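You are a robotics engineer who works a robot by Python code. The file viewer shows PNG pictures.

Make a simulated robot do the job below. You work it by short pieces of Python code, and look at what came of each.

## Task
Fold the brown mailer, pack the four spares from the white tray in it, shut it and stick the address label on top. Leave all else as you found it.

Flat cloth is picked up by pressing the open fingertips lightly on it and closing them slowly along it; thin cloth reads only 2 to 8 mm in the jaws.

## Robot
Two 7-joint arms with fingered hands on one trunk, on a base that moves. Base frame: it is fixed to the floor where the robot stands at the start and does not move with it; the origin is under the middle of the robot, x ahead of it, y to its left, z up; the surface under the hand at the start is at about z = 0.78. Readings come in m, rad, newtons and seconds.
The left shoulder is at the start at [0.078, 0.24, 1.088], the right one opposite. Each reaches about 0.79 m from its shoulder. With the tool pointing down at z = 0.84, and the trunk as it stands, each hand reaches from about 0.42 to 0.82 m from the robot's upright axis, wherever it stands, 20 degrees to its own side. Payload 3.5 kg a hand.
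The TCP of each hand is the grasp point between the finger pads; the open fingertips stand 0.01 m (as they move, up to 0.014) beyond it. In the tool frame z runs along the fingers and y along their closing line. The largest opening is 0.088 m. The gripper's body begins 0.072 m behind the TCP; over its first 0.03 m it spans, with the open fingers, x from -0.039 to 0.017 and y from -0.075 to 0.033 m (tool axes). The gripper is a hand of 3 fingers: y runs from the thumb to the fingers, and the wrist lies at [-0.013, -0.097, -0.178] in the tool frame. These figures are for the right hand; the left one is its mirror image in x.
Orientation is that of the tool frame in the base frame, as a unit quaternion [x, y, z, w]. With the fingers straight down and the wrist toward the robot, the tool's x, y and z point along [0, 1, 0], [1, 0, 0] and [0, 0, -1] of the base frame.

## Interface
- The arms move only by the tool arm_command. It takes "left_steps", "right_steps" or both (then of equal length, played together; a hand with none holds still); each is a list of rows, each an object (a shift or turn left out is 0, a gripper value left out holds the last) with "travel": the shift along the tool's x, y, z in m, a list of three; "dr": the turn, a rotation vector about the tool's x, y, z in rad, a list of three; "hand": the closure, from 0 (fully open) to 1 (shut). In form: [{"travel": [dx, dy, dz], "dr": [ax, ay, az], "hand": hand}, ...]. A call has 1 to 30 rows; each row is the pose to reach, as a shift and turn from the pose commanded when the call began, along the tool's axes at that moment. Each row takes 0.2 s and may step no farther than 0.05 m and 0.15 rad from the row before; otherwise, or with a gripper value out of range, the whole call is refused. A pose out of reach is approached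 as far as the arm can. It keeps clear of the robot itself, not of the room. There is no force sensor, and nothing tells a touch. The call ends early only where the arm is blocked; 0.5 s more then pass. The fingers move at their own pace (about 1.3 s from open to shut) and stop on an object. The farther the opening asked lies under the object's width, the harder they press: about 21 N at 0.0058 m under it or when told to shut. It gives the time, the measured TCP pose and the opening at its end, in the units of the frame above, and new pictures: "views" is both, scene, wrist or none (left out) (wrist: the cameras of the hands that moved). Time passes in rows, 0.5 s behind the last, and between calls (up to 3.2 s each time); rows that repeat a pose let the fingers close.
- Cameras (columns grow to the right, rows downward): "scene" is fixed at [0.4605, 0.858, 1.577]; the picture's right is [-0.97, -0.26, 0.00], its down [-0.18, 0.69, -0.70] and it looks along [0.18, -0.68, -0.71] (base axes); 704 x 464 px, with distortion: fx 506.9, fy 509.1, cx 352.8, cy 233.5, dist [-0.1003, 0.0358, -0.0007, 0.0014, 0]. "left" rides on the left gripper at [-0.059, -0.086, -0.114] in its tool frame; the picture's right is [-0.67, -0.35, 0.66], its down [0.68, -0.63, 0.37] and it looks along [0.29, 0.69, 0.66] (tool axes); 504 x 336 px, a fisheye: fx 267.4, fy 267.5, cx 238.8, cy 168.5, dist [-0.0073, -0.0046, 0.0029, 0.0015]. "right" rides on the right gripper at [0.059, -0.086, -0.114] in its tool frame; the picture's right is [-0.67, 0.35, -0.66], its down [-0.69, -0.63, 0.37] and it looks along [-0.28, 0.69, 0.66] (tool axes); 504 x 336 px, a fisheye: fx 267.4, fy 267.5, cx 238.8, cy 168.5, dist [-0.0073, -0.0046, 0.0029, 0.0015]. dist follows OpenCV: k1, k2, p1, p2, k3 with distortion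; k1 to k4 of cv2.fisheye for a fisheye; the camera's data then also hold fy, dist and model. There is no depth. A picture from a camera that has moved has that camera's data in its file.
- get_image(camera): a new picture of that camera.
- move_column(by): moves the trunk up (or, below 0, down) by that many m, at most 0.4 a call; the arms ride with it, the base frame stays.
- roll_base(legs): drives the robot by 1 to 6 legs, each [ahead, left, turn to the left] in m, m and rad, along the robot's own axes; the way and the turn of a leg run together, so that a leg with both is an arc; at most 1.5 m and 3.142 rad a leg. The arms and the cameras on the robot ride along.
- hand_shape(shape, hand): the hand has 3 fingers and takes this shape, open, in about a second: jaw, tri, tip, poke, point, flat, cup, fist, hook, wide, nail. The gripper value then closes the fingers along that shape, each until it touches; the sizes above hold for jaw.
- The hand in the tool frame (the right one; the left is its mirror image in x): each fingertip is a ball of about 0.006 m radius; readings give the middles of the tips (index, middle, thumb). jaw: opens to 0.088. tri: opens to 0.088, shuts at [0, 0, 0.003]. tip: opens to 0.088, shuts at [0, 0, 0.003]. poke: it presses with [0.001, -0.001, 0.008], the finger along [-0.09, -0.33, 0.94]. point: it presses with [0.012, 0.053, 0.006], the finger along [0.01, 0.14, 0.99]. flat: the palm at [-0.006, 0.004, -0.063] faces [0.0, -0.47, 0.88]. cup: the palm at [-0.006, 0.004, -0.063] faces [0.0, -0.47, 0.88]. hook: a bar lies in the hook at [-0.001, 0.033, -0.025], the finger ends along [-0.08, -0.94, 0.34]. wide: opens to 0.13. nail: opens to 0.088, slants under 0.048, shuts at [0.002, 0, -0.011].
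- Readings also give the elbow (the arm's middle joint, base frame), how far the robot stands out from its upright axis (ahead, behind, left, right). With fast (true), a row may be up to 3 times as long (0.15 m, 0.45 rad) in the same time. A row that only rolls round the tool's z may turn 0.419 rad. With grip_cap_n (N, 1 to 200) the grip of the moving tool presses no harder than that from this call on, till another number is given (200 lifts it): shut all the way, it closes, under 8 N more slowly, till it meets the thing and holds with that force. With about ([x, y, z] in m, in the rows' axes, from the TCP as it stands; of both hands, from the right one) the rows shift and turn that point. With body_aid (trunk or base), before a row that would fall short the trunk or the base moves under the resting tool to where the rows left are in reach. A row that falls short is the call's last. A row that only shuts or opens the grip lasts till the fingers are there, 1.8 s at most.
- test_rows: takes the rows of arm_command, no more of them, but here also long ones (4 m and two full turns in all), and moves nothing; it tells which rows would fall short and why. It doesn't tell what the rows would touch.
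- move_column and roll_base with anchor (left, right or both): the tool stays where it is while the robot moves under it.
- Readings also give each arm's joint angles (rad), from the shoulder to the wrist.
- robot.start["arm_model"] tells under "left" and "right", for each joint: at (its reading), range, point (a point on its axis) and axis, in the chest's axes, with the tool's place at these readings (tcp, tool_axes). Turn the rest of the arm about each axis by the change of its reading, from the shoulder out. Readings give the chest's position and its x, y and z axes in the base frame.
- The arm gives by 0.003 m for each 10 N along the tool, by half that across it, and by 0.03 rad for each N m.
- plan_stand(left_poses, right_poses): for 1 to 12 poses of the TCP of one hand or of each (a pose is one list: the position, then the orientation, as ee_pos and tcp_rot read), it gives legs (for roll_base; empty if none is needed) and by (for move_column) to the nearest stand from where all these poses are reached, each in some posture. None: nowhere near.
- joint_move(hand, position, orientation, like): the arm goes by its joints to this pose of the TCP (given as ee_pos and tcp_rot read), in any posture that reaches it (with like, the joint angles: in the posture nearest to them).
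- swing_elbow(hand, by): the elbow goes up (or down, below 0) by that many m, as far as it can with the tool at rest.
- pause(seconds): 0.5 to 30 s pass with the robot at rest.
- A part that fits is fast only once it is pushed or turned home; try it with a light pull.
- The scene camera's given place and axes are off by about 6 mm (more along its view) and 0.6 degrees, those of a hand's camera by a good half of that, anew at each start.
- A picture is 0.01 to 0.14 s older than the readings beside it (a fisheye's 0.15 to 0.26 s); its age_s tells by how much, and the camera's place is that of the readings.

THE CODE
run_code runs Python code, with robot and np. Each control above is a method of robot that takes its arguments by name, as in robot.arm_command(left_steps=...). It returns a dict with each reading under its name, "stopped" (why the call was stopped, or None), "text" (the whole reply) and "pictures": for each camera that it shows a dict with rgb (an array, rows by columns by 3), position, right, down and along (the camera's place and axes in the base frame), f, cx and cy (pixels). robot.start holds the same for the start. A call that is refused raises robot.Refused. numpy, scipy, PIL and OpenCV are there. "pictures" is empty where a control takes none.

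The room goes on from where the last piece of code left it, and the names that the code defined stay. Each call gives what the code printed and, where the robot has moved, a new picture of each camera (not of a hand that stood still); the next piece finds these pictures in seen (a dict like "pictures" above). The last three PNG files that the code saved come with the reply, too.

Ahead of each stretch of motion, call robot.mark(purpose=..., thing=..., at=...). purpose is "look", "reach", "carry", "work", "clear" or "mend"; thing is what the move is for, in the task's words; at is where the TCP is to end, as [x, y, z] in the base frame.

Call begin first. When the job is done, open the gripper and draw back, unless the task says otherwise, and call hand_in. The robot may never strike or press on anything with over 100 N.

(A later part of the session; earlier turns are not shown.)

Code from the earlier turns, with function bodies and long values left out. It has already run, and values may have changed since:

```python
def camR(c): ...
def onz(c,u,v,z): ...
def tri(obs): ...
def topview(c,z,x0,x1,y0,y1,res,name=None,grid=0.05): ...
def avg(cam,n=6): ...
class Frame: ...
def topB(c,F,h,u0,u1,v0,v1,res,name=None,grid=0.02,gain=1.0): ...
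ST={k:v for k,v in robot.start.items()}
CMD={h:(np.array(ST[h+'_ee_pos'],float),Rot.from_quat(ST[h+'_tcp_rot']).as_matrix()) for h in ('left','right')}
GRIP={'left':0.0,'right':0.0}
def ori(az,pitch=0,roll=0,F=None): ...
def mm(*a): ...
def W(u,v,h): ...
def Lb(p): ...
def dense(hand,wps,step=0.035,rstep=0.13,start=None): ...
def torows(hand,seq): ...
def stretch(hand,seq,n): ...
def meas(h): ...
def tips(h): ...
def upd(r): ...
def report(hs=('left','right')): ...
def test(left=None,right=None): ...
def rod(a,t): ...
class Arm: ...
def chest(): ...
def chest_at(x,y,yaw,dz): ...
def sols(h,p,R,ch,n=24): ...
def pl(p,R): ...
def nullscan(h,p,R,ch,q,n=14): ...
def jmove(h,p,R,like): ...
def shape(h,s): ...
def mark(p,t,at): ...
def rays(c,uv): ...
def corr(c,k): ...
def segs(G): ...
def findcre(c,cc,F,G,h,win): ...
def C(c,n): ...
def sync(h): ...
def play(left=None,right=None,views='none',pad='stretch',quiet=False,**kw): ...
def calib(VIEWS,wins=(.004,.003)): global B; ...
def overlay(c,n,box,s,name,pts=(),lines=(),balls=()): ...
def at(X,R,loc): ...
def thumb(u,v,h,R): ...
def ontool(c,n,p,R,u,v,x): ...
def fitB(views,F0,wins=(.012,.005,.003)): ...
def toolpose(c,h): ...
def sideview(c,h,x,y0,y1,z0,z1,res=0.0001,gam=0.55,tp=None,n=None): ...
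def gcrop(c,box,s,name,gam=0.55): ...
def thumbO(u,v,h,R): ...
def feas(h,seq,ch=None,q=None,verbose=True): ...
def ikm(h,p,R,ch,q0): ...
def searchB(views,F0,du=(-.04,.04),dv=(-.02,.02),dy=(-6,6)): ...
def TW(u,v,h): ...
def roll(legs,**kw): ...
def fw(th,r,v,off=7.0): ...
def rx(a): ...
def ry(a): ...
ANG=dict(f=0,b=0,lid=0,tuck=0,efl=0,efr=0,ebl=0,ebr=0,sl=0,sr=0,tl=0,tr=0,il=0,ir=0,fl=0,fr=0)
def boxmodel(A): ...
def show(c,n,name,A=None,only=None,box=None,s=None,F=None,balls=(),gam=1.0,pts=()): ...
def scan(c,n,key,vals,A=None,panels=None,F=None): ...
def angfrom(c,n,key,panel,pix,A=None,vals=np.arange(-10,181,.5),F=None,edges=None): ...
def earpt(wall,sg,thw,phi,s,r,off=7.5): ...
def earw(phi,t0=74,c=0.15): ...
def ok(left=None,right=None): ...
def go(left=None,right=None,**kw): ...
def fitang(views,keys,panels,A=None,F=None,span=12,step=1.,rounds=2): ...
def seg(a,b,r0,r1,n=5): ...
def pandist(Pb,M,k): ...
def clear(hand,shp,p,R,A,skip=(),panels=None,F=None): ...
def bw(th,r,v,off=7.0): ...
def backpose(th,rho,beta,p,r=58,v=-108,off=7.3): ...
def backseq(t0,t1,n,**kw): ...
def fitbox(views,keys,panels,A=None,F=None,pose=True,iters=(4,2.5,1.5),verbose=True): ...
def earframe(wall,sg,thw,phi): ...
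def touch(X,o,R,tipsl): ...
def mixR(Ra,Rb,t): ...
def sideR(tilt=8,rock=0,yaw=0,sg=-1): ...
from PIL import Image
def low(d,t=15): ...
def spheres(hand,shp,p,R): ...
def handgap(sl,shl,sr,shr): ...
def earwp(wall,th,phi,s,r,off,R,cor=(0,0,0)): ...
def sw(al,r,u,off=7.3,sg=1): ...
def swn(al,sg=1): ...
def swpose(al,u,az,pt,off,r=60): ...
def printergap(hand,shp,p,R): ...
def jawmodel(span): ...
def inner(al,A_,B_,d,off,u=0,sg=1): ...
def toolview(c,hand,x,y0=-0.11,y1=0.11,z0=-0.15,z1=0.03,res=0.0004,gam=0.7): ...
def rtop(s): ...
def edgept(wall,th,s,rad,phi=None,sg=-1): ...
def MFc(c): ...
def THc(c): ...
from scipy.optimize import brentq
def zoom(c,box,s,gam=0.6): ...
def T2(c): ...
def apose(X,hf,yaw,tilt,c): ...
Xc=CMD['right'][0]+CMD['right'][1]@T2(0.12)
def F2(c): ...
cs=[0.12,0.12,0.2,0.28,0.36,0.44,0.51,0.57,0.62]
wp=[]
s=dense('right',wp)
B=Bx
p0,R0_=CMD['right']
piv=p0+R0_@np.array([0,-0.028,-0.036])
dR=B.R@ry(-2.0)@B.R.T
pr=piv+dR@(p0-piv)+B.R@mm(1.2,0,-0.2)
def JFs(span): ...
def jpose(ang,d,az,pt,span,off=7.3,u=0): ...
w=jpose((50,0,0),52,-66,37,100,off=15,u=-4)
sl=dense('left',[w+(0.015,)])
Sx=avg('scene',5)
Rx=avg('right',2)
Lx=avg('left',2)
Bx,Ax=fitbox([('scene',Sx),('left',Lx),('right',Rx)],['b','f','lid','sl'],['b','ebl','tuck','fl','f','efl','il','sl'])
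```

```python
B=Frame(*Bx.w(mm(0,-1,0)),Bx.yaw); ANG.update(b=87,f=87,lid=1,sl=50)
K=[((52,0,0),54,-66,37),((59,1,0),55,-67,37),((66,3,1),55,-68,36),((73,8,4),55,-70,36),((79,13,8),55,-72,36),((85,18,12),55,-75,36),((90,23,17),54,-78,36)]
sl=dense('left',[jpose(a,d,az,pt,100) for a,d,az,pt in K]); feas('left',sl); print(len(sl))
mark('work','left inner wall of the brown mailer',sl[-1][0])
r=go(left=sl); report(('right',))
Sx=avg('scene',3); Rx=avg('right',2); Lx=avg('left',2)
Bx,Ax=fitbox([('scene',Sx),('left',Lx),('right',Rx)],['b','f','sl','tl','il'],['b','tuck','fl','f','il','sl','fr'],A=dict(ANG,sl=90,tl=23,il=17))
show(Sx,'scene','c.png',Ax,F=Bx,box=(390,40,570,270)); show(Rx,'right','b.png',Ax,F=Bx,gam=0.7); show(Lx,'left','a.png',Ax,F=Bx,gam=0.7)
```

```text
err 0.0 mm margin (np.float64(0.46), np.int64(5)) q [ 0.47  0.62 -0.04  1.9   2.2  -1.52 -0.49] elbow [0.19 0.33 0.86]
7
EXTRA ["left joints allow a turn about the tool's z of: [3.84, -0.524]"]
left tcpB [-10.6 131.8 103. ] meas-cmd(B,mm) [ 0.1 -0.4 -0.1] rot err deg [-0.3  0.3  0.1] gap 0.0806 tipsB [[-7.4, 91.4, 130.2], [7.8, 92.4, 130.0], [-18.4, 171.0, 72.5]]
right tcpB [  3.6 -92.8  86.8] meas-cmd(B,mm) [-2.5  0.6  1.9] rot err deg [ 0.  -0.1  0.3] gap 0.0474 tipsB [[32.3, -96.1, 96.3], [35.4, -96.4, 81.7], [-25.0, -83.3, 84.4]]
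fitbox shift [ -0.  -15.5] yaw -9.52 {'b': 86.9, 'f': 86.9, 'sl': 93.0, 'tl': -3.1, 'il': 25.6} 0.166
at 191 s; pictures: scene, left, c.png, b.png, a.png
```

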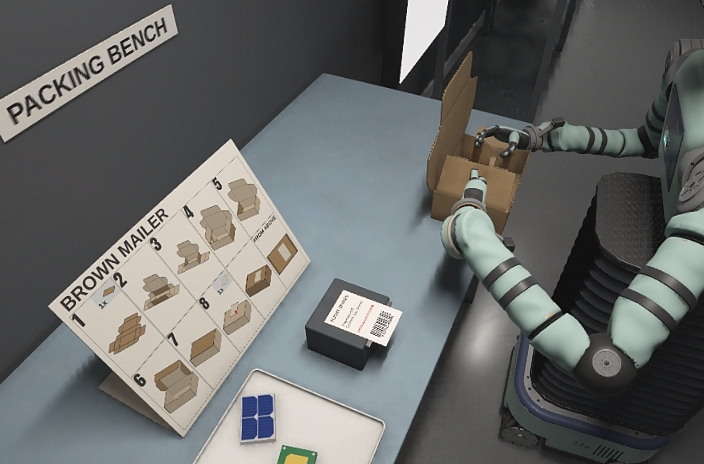

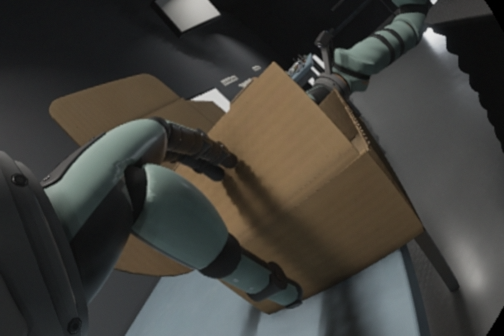

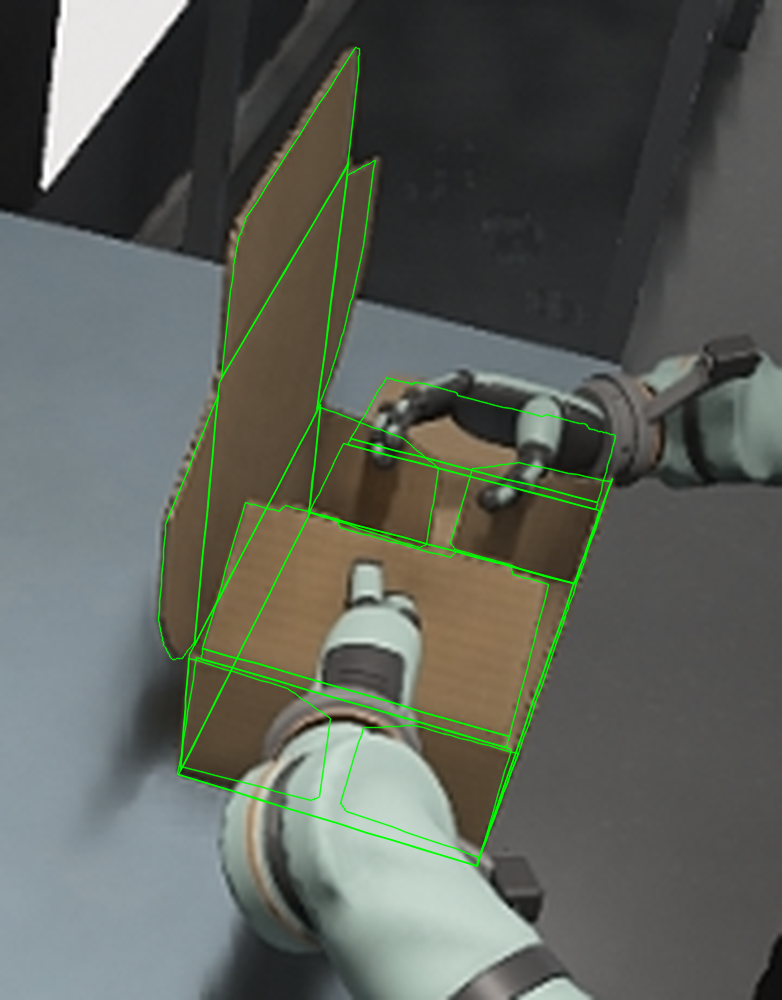

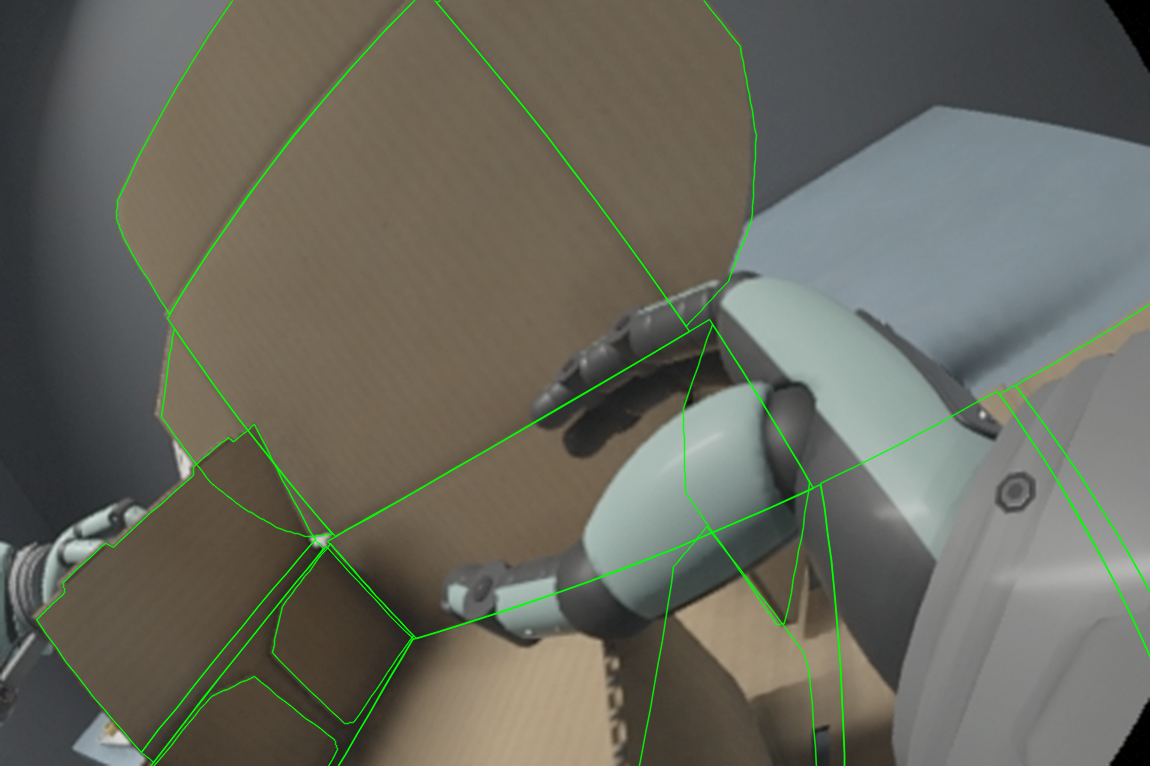

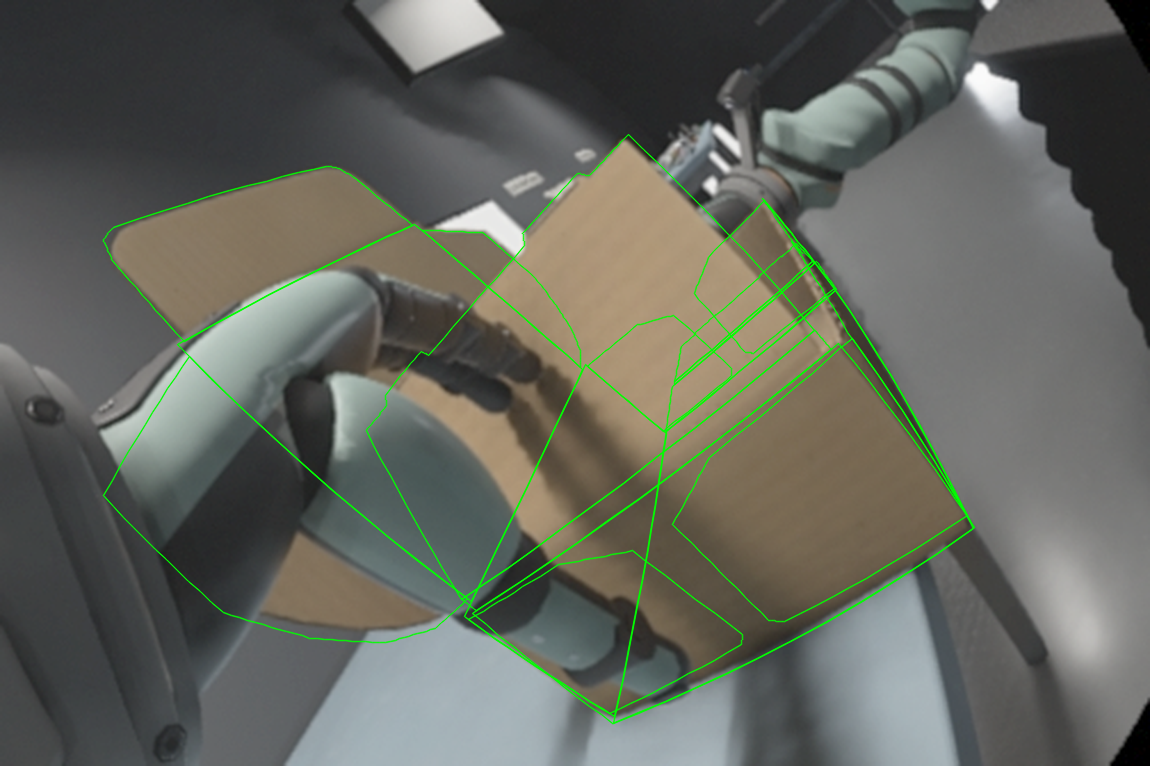

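```python
B=Bx; ANG.update(b=87,f=87,sl=92,tl=13,il=10,efr=115,ebr=118)
print(Lb(CMD['left'][0]+CMD['left'][1]@JFs(100)), Lb(inner(92,13,10,47,7.3)[0]))
mark('work','left inner wall of the brown mailer',jpose((91,46,36),50,-89,34,100)[0])
sr=[(CMD['right'][0]-[0,0,0.002],CMD['right'][1],GRIP['right'])]
K=[((92,18,13),46,-81,36),((92,24,18),46,-84,36),((91.5,31,24),47,-87,35),((91,38,30),48,-89,35),((91,46,36),50,-90,34)]
sl=[(CMD['left'][0],CMD['left'][1],0)]+dense('left',[jpose(a,d,az,pt,100) for a,d,az,pt in K]); print([Lb(p+R@JFs(100)).tolist() for p,R,g in sl],Lb(sl[-1][0]+sl[-1][1]@[0,-0.05,0.001]))
r=go(left=sl,right=sr,pad='hold')
Sx=avg('scene',3); Rx=avg('right',2); Lx=avg('left',2)
Bx,Ax=fitbox([('scene',Sx),('left',Lx),('right',Rx)],['b','f','sl','tl','il'],['b','tuck','fl','f','il','sl','fr'],A=dict(ANG,sl=91,tl=46,il=36,b=88,f=88))
show(Sx,'scene','c.png',Ax,F=Bx,box=(390,40,570,270)); show(Rx,'right','b.png',Ax,F=Bx,gam=0.7); show(Lx,'left','a.png',Ax,F=Bx,gam=0.7,only=['f','il','sl','tl','b','lid'])
```

```text
[  0.2 107.1 130.5] [ -0.  105.8 130.4]
[[0.2, 107.1, 130.5], [-0.0, 99.5, 127.1], [0.0, 91.0, 122.4], [0.0, 82.6, 115.9], [0.0, 75.6, 107.4], [-0.0, 68.3, 96.1]] [ -2.  152.   41.4]
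EXTRA ["left joints allow a turn about the tool's z of: [3.665, -0.698]", "right joints allow a turn about the tool's z of: [1.571, 0.0]"]
left tcpB [ -1.7 109.5  69.8] meas-cmd(B,mm) [ 0.3 -1.6 -0.4] rot err deg [-0.3 -0.   0. ] gap 0.0861 tipsB [[-7.3, 67.5, 96.2], [7.4, 65.9, 94.6], [-1.0, 150.4, 40.7]]
right tcpB [  2.3 -76.9  85.1] meas-cmd(B,mm) [-3.7  1.   2.2] rot err deg [-0.1 -0.1  0.2] gap 0.0479 tipsB [[31.0, -80.3, 94.6], [34.0, -80.7, 80.0], [-26.3, -67.3, 82.7]]
fitbox shift [0.4 1.5] yaw -9.63 {'b': 86.8, 'f': 88.1, 'sl': 93.3, 'tl': 40.0, 'il': 38.4} 0.172
at 192 s; pictures: scene, left, c.png, b.png, a.png
```

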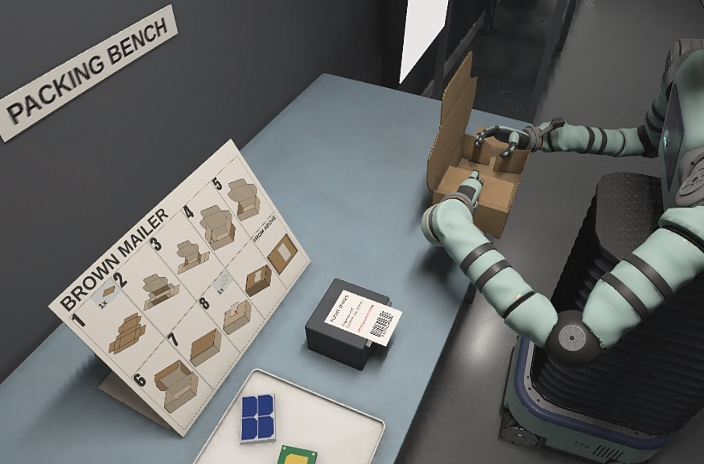

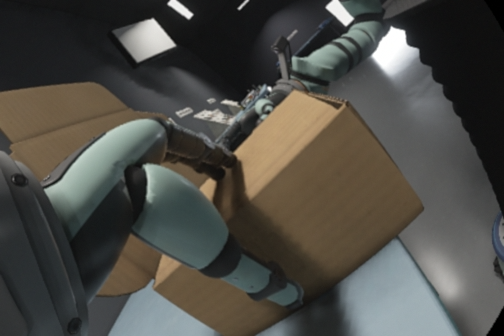

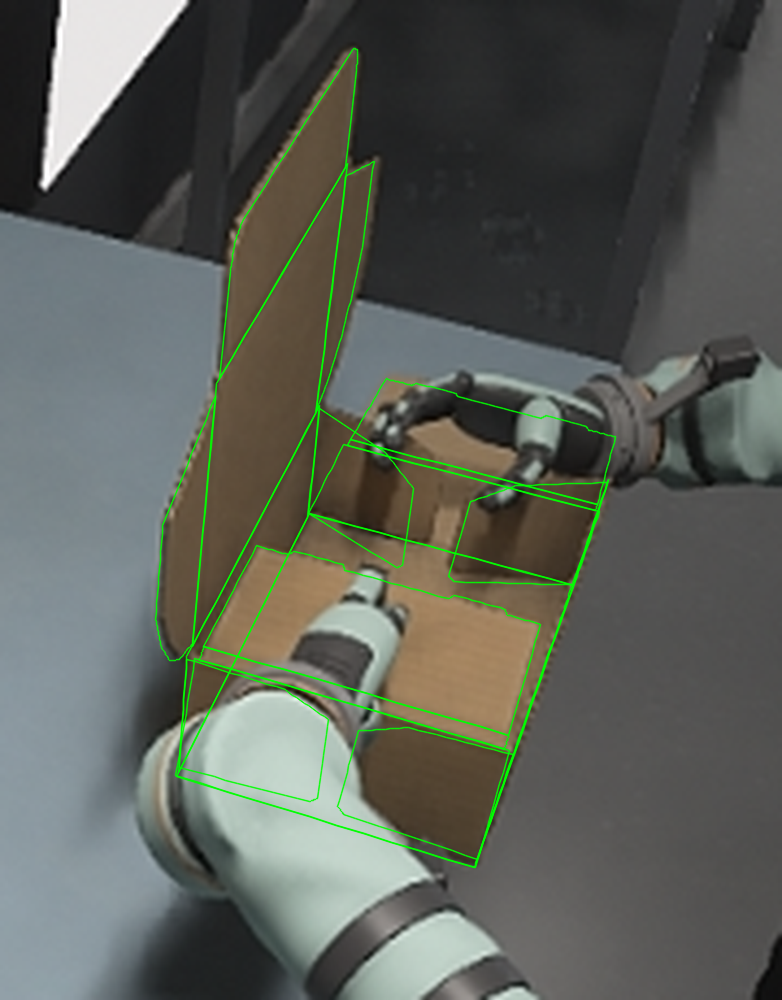

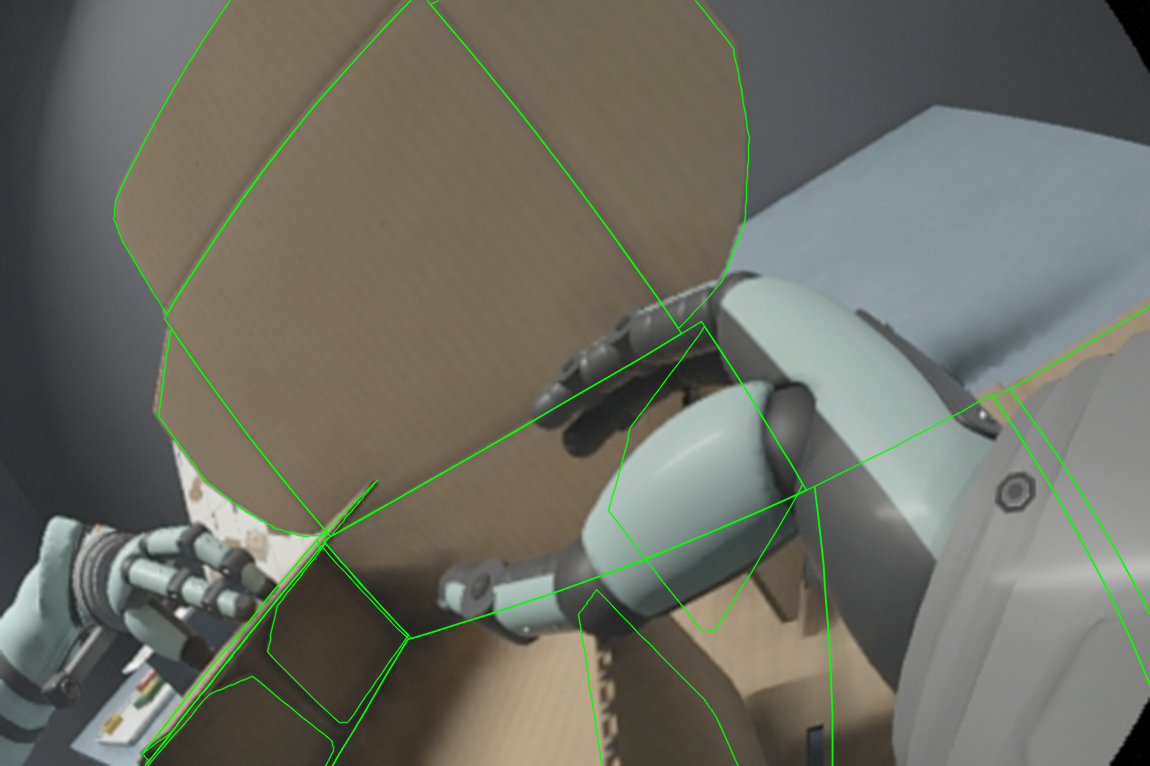

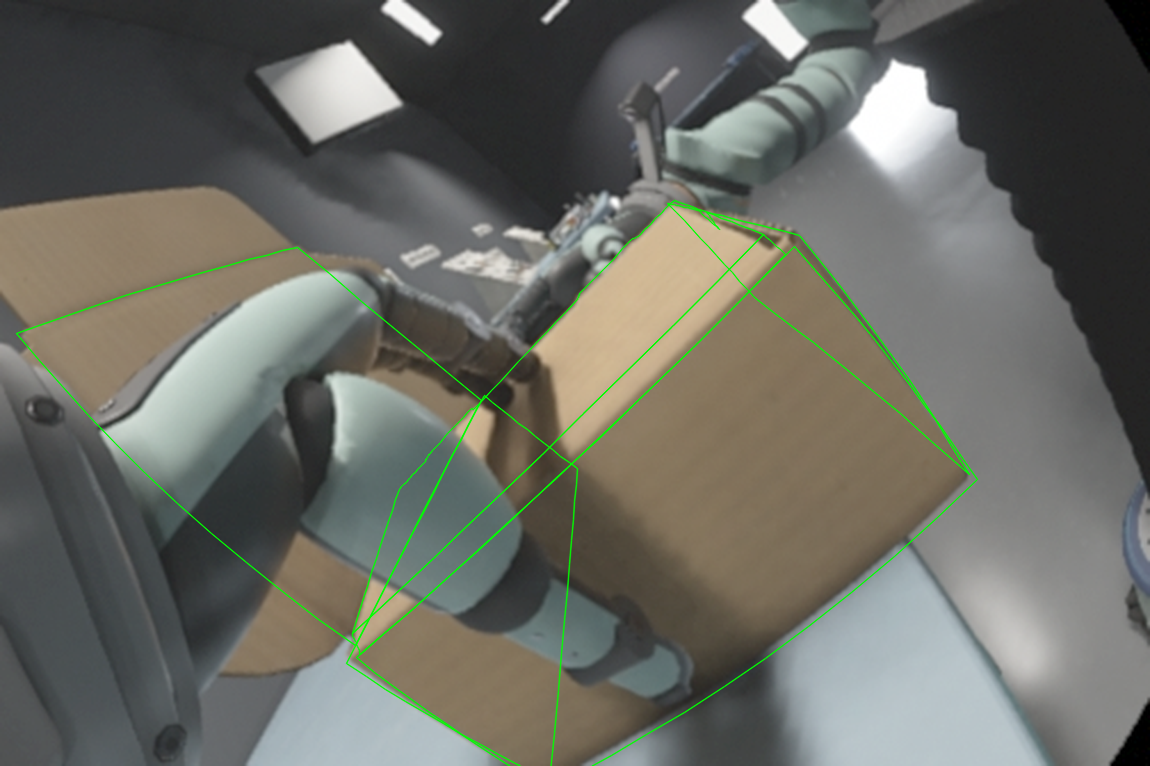

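```python
B=Frame(*Bx.w(mm(0,-0.5,0)),Bx.yaw); ANG.update(b=87,f=88,sl=92,tl=42,il=38,efr=108,ebr=106)
def pinch(beta,d,vt,ht,al=90,u=0,hand='left',fA=0.52):
    sg=1 if hand=='left' else -1
    F_=inner(al,beta*fA,beta*(1-fA),d,7.3,u,sg)[0]; Tt=W(u,sg*vt,ht); dv=B.R.T@(F_-Tt); span=np.linalg.norm(dv)*1000
    pt=np.degrees(np.arctan2(dv[2],-sg*dv[1])); R=ori(-90*sg,pt)
    return ((F_+Tt)/2-R@np.array([sg*0.002,0,0.003]),R,float(np.clip((100-span)/87,0,1))),span,pt
K=[(87,50,145,43,92),(93,50,138,45,91.5),(99,50,133.5,46,91),(107,50,133,46,90),(115,50.5,133,45,90),(123,51,133,43.5,90),(131,51.5,133,41,90),(138,52,133,38.5,90),(144.5,52.5,133,36,90),(151,53,133,33.5,90),(157,53.5,133,31.5,90)]
wp=[]
for be,d,vt,ht,al in K:
    w,span,pt=pinch(be,d,vt,ht,al); wp.append(w); print(be,round(span,1),round(pt,1),Lb(w[0]),low(clear('left',jawmodel(span/1000),w[0],w[1],dict(ANG,sl=al,tl=be*0.52,il=be*0.48)),8))
sl=dense('left',wp); print(len(sl))
mark('work','left inner wall of the brown mailer',sl[-1][0])
r=go(left=sl); report(('right',)); print(ST['left_fingertips'])
Sx=avg('scene',3); Rx=avg('right',2); Lx=avg('left',2)
Bx,Ax=fitbox([('scene',Sx),('left',Lx),('right',Rx)],['b','f','sl','tl','il'],['b','tuck','fl','f','il','sl','fr'],A=dict(ANG,sl=89,tl=81,il=76))
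show(Sx,'scene','c.png',Ax,F=Bx,box=(390,40,570,270)); show(Rx,'right','b.png',Ax,F=Bx,gam=0.6,only=['f','il','sl','tl','b','lid','base']); show(Lx,'left','a.png',Ax,F=Bx,gam=0.7,only=['f','il','sl','tl','b','lid'])
```

```text
87 92.5 31.2 [ -2.  107.   69.5] {'index': (1, 'il'), 'middle': (0, 'il')}
93 83.0 29.5 [ -2.  103.3  68. ] {'index': (1, 'il'), 'middle': (0, 'il')}
99 75.8 27.3 [ -2.  101.2  66. ] {'index': (1, 'il'), 'middle': (0, 'il'), 'thumb': (3, 'sl')}
107 71.1 23.5 [ -2.  101.6  62.9] {'index': (1, 'il'), 'middle': (0, 'il'), 'thumb': (2, 'sl')}
115 68.0 18.7 [ -2.  101.8  58.7] {'index': (1, 'il'), 'middle': (0, 'il'), 'thumb': (2, 'sl')}
123 64.5 14.3 [ -2.  102.5  54.4] {'index': (1, 'il'), 'middle': (0, 'il'), 'thumb': (2, 'sl')}
131 60.7 10.8 [ -2.  103.7  49.6] {'index': (1, 'il'), 'middle': (0, 'il'), 'thumb': (2, 'sl')}
138 56.9 8.0 [ -2.  105.2  45.4] {'index': (1, 'il'), 'middle': (0, 'il'), 'thumb': (2, 'sl')}
144.5 53.0 5.7 [ -2.  107.   41.6] {'index': (0, 'il'), 'middle': (0, 'il'), 'thumb': (2, 'sl')}
151 48.5 3.6 [ -2. 109.  38.] {'palm': (7, 'tl'), 'index': (0, 'il'), 'middle': (0, 'il'), 'thumb': (2, 'sl')}
157 44.1 1.5 [ -2.  111.1  35.1] {'palm': (5, 'tl'), 'index': (0, 'il'), 'middle': (0, 'il'), 'thumb': (2, 'sl')}
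11
EXTRA ["left joints allow a turn about the tool's z of: [3.84, -2.094]"]
left tcpB [ -0.1 110.6  35.4] meas-cmd(B,mm) [ 1.9 -0.4  0.3] rot err deg [0.1 0.1 0.1] gap 0.0475 tipsB [[-4.9, 81.2, 33.7], [8.6, 78.8, 33.3], [0.3, 138.8, 31.5]]
right tcpB [  2.2 -78.4  85. ] meas-cmd(B,mm) [-3.6  0.5  2.1] rot err deg [-0.1 -0.1  0.2] gap 0.0478 tipsB [[30.9, -81.7, 94.5], [33.9, -82.1, 79.9], [-26.4, -68.8, 82.6]]
[[-0.0049, 0.0294, 0.0024], [0.0086, 0.0318, 0.0029], [0.0004, -0.0283, 0.0032]]
fitbox shift [-2.4  1.1] yaw -9.98 {'b': 86.6, 'f': 89.5, 'sl': 93.8, 'tl': 81.8, 'il': 49.2} 0.143
at 196 s; pictures: scene, left, c.png, b.png, a.png
```

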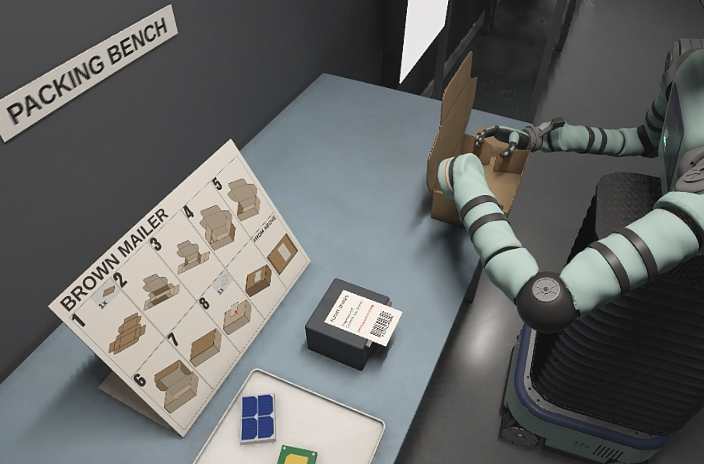

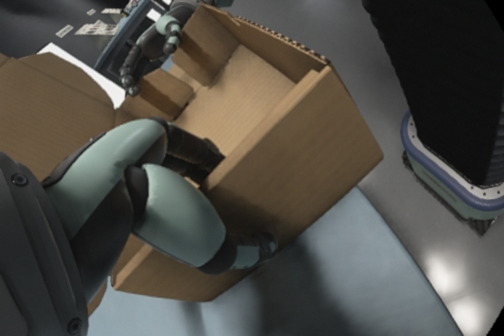

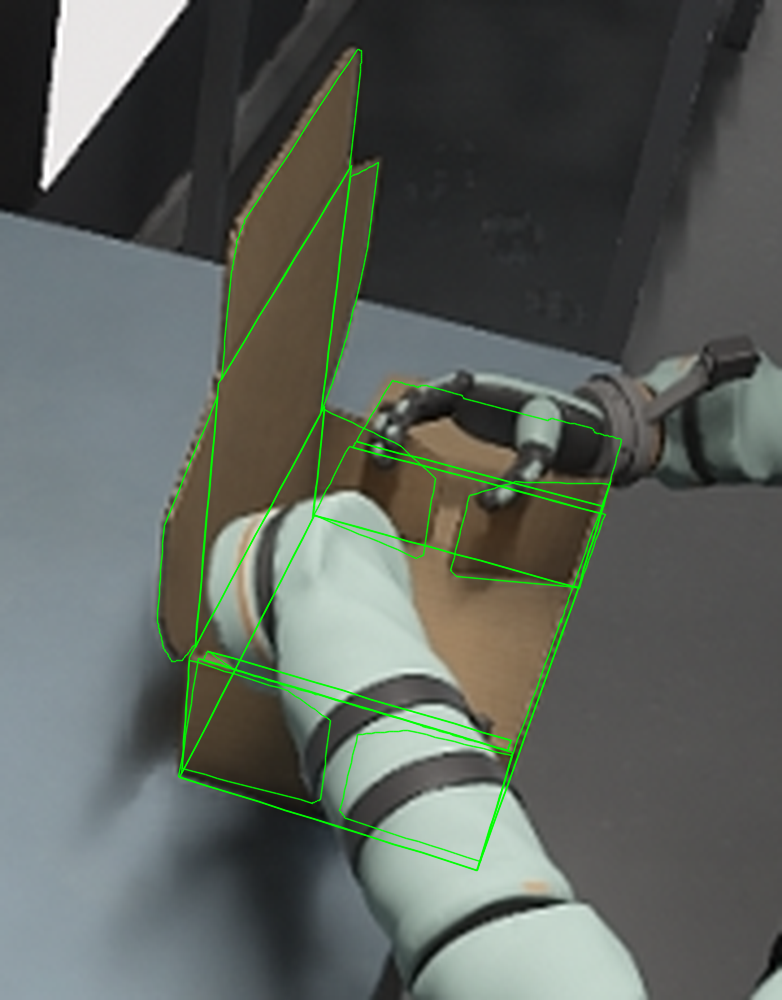

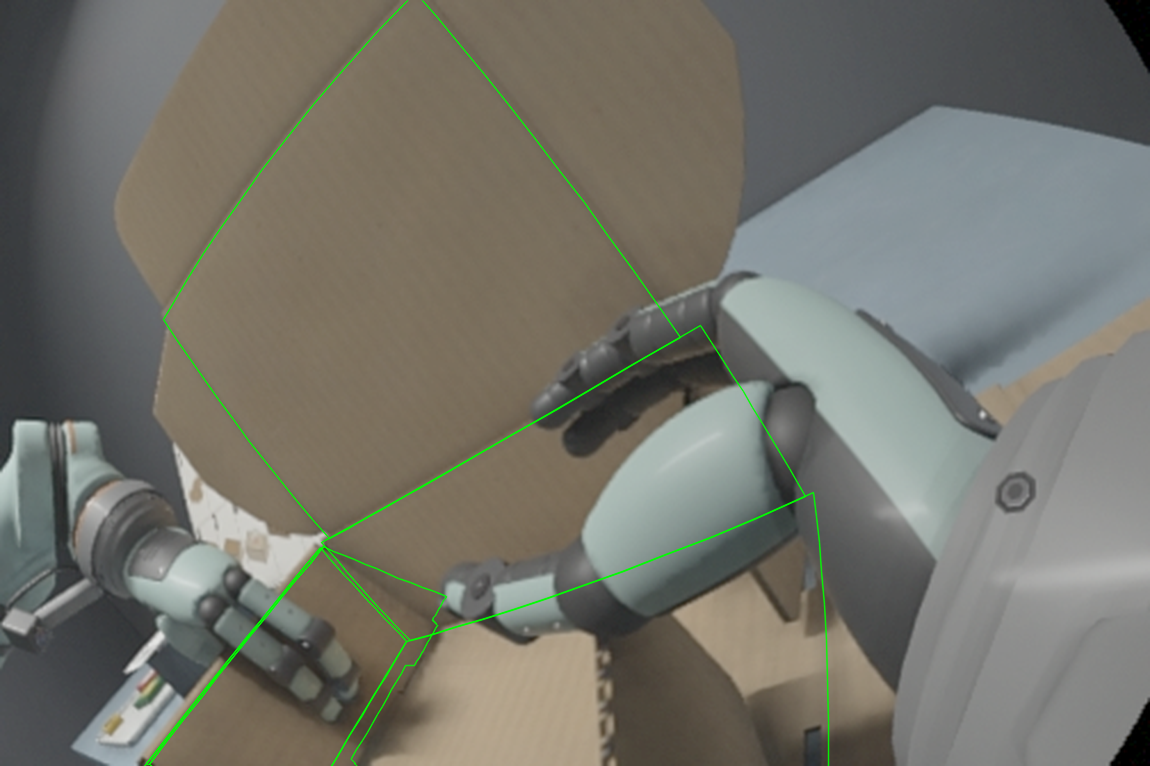

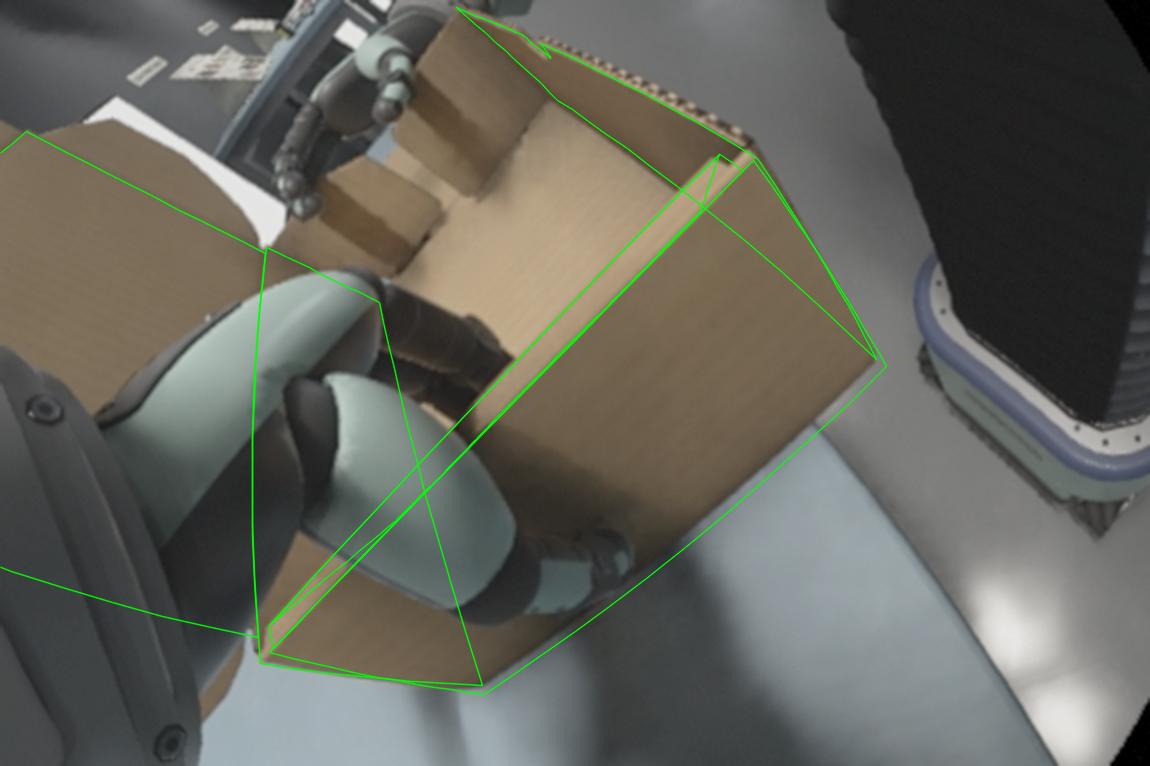

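```python
upd(robot.pause(seconds=0.5)); report(); print(ST['left_fingertips'],GRIP)
Sx=avg('scene',3); Rx=avg('right',5); Lx=avg('left',3)
A=dict(ANG,sl=90,tl=80,il=72)
_,Ax=fitbox([('left',Lx),('right',Rx)],['sl','tl','il'],['il','sl'],A=A,pose=False,iters=(2,1.2))
Image.fromarray(zoom(Rx,(50,220,230,336),6,0.5)).save('c.png'); show(Rx,'right','b.png',Ax,gam=0.5,only=['il','sl','tl','base'],box=(50,220,230,336)); show(Lx,'left','a.png',Ax,gam=0.7,only=['f','il','sl','tl','b','lid'])
```

```text
left tcpB [  0.  110.5  35.2] meas-cmd(B,mm) [ 2.  -0.5  0.1] rot err deg [0.1 0.1 0.1] gap 0.0322 tipsB [[-4.6, 88.5, 32.5], [8.2, 86.8, 32.1], [0.8, 132.6, 31.9]]
right tcpB [  2.2 -78.4  85. ] meas-cmd(B,mm) [-3.6  0.5  2.1] rot err deg [-0.1 -0.1  0.2] gap 0.0478 tipsB [[30.9, -81.7, 94.5], [33.9, -82.1, 79.9], [-26.4, -68.8, 82.6]]
[[-0.0047, 0.022, 0.0032], [0.0081, 0.0237, 0.0037], [0.0008, -0.0221, 0.0028]] {'left': 0.6429455880601106, 'right': 0.62}
fitbox shift [-18.8  18.6] yaw -9.63 {'sl': 93.0, 'tl': 72.9, 'il': 77.6} 0.067
at 197 s; pictures: scene, c.png, b.png, a.png
```

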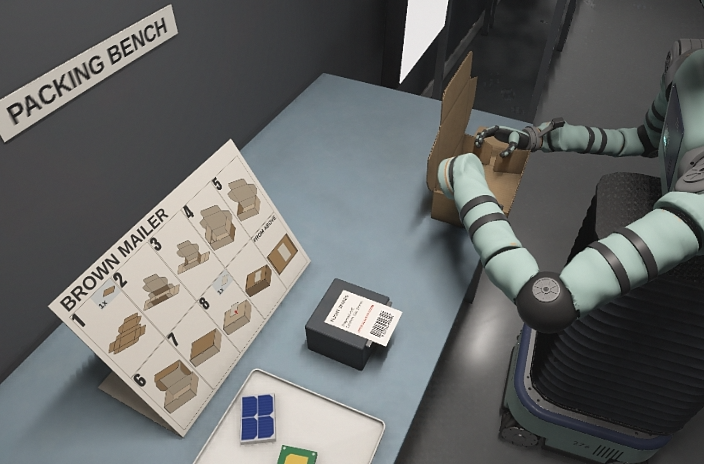

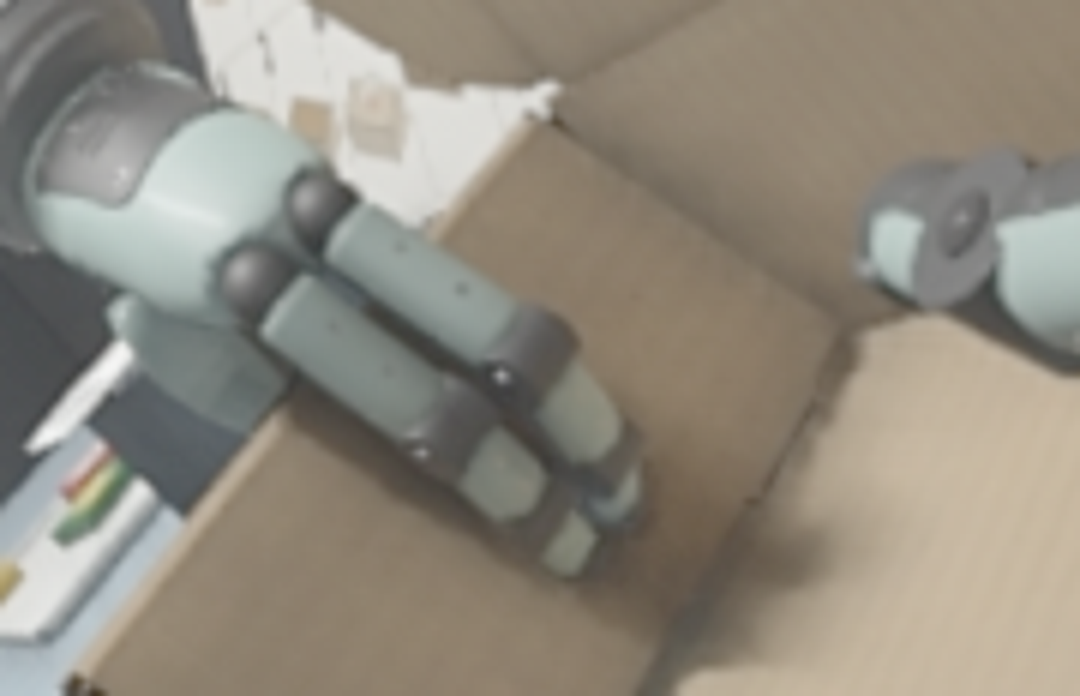

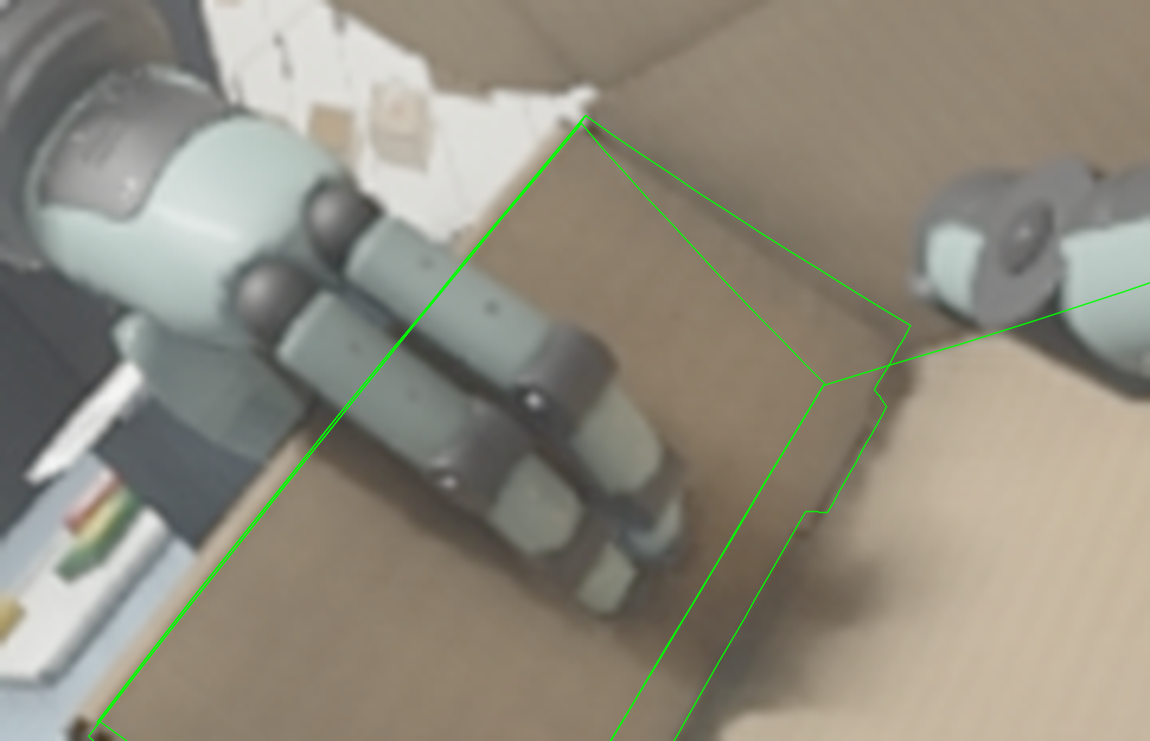

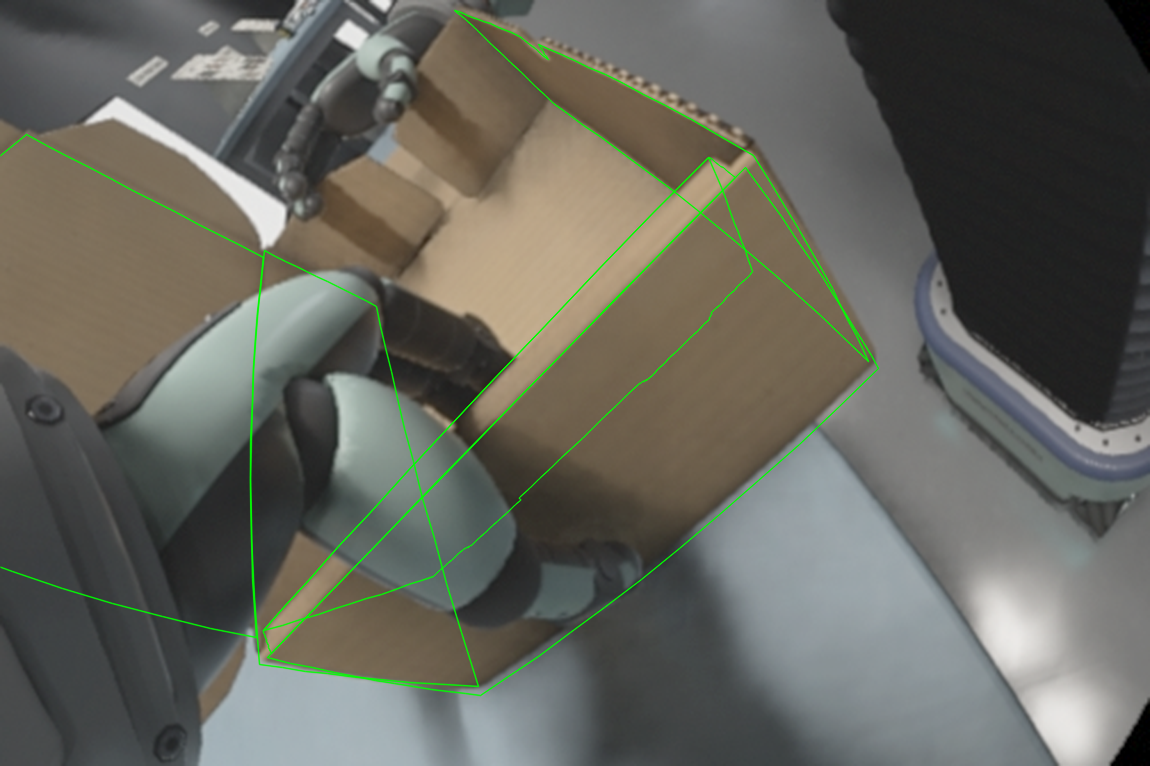

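```python
B=Frame(*B.w(mm(0,-0.8,0)),B.yaw)
p0,R0_=CMD['left']; R1=ori(-90,0); p1=W(-2,120.3,28)
cs=[0.71,0.78,0.85,0.92,1,1,1,1,1]; ts=[0,0.15,0.33,0.52,0.72,0.9,1,1,1]
sl=[(p0+(p1-p0)*t,mixR(R0_,R1,t),c) for t,c in zip(ts,cs)]
mark('work','left inner wall of the brown mailer',p1)
r=go(left=sl); report(('right',)); print(ST['left_fingertips']); print(r['text'][:200])
Sx=avg('scene',3); Rx=avg('right',5); Lx=avg('left',3)
A=dict(ANG,sl=91,tl=89,il=90)
Image.fromarray(zoom(Rx,(50,220,230,336),6,0.5)).save('c.png'); show(Rx,'right','b.png',A,gam=0.5,only=['il','sl','tl','base'],box=(50,220,230,336)); show(Lx,'left','a.png',A,gam=0.7,only=['f','il','sl','tl','b','lid'])
```

```text
EXTRA ["left joints allow a turn about the tool's z of: [3.84, -2.094]"]
left tcpB [ -1.1 115.6  33.8] meas-cmd(B,mm) [ 0.9 -4.7  5.8] rot err deg [-0.6 -0.2 -0. ] gap 0.022 tipsB [[-7.6, 98.2, 30.8], [7.9, 97.8, 30.9], [-2.5, 130.1, 31.9]]
right tcpB [  2.9 -78.7  85.3] meas-cmd(B,mm) [-2.9 -0.6  2.4] rot err deg [ 0.  -0.1  0.3] gap 0.0477 tipsB [[31.7, -82.0, 94.8], [34.7, -82.3, 80.2], [-25.6, -69.2, 82.9]]
[[-0.0065, 0.0174, 0.0032], [0.009, 0.0178, 0.0031], [-0.0014, -0.0145, 0.0018]]
clock: 199.3
left_ee_pos: [0.4321, 0.0135, 0.813]
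left_tcp_rot: [0.996, -0.084, 0.001, 0.005]
left_finger_gap: 0.022
left_shape: jaw
left_fingertips: [[-0.0065, 0.0174, 0.0032], [0.009, 0.0178, 0.0031
at 199 s; pictures: scene, left, c.png, b.png, a.png
```

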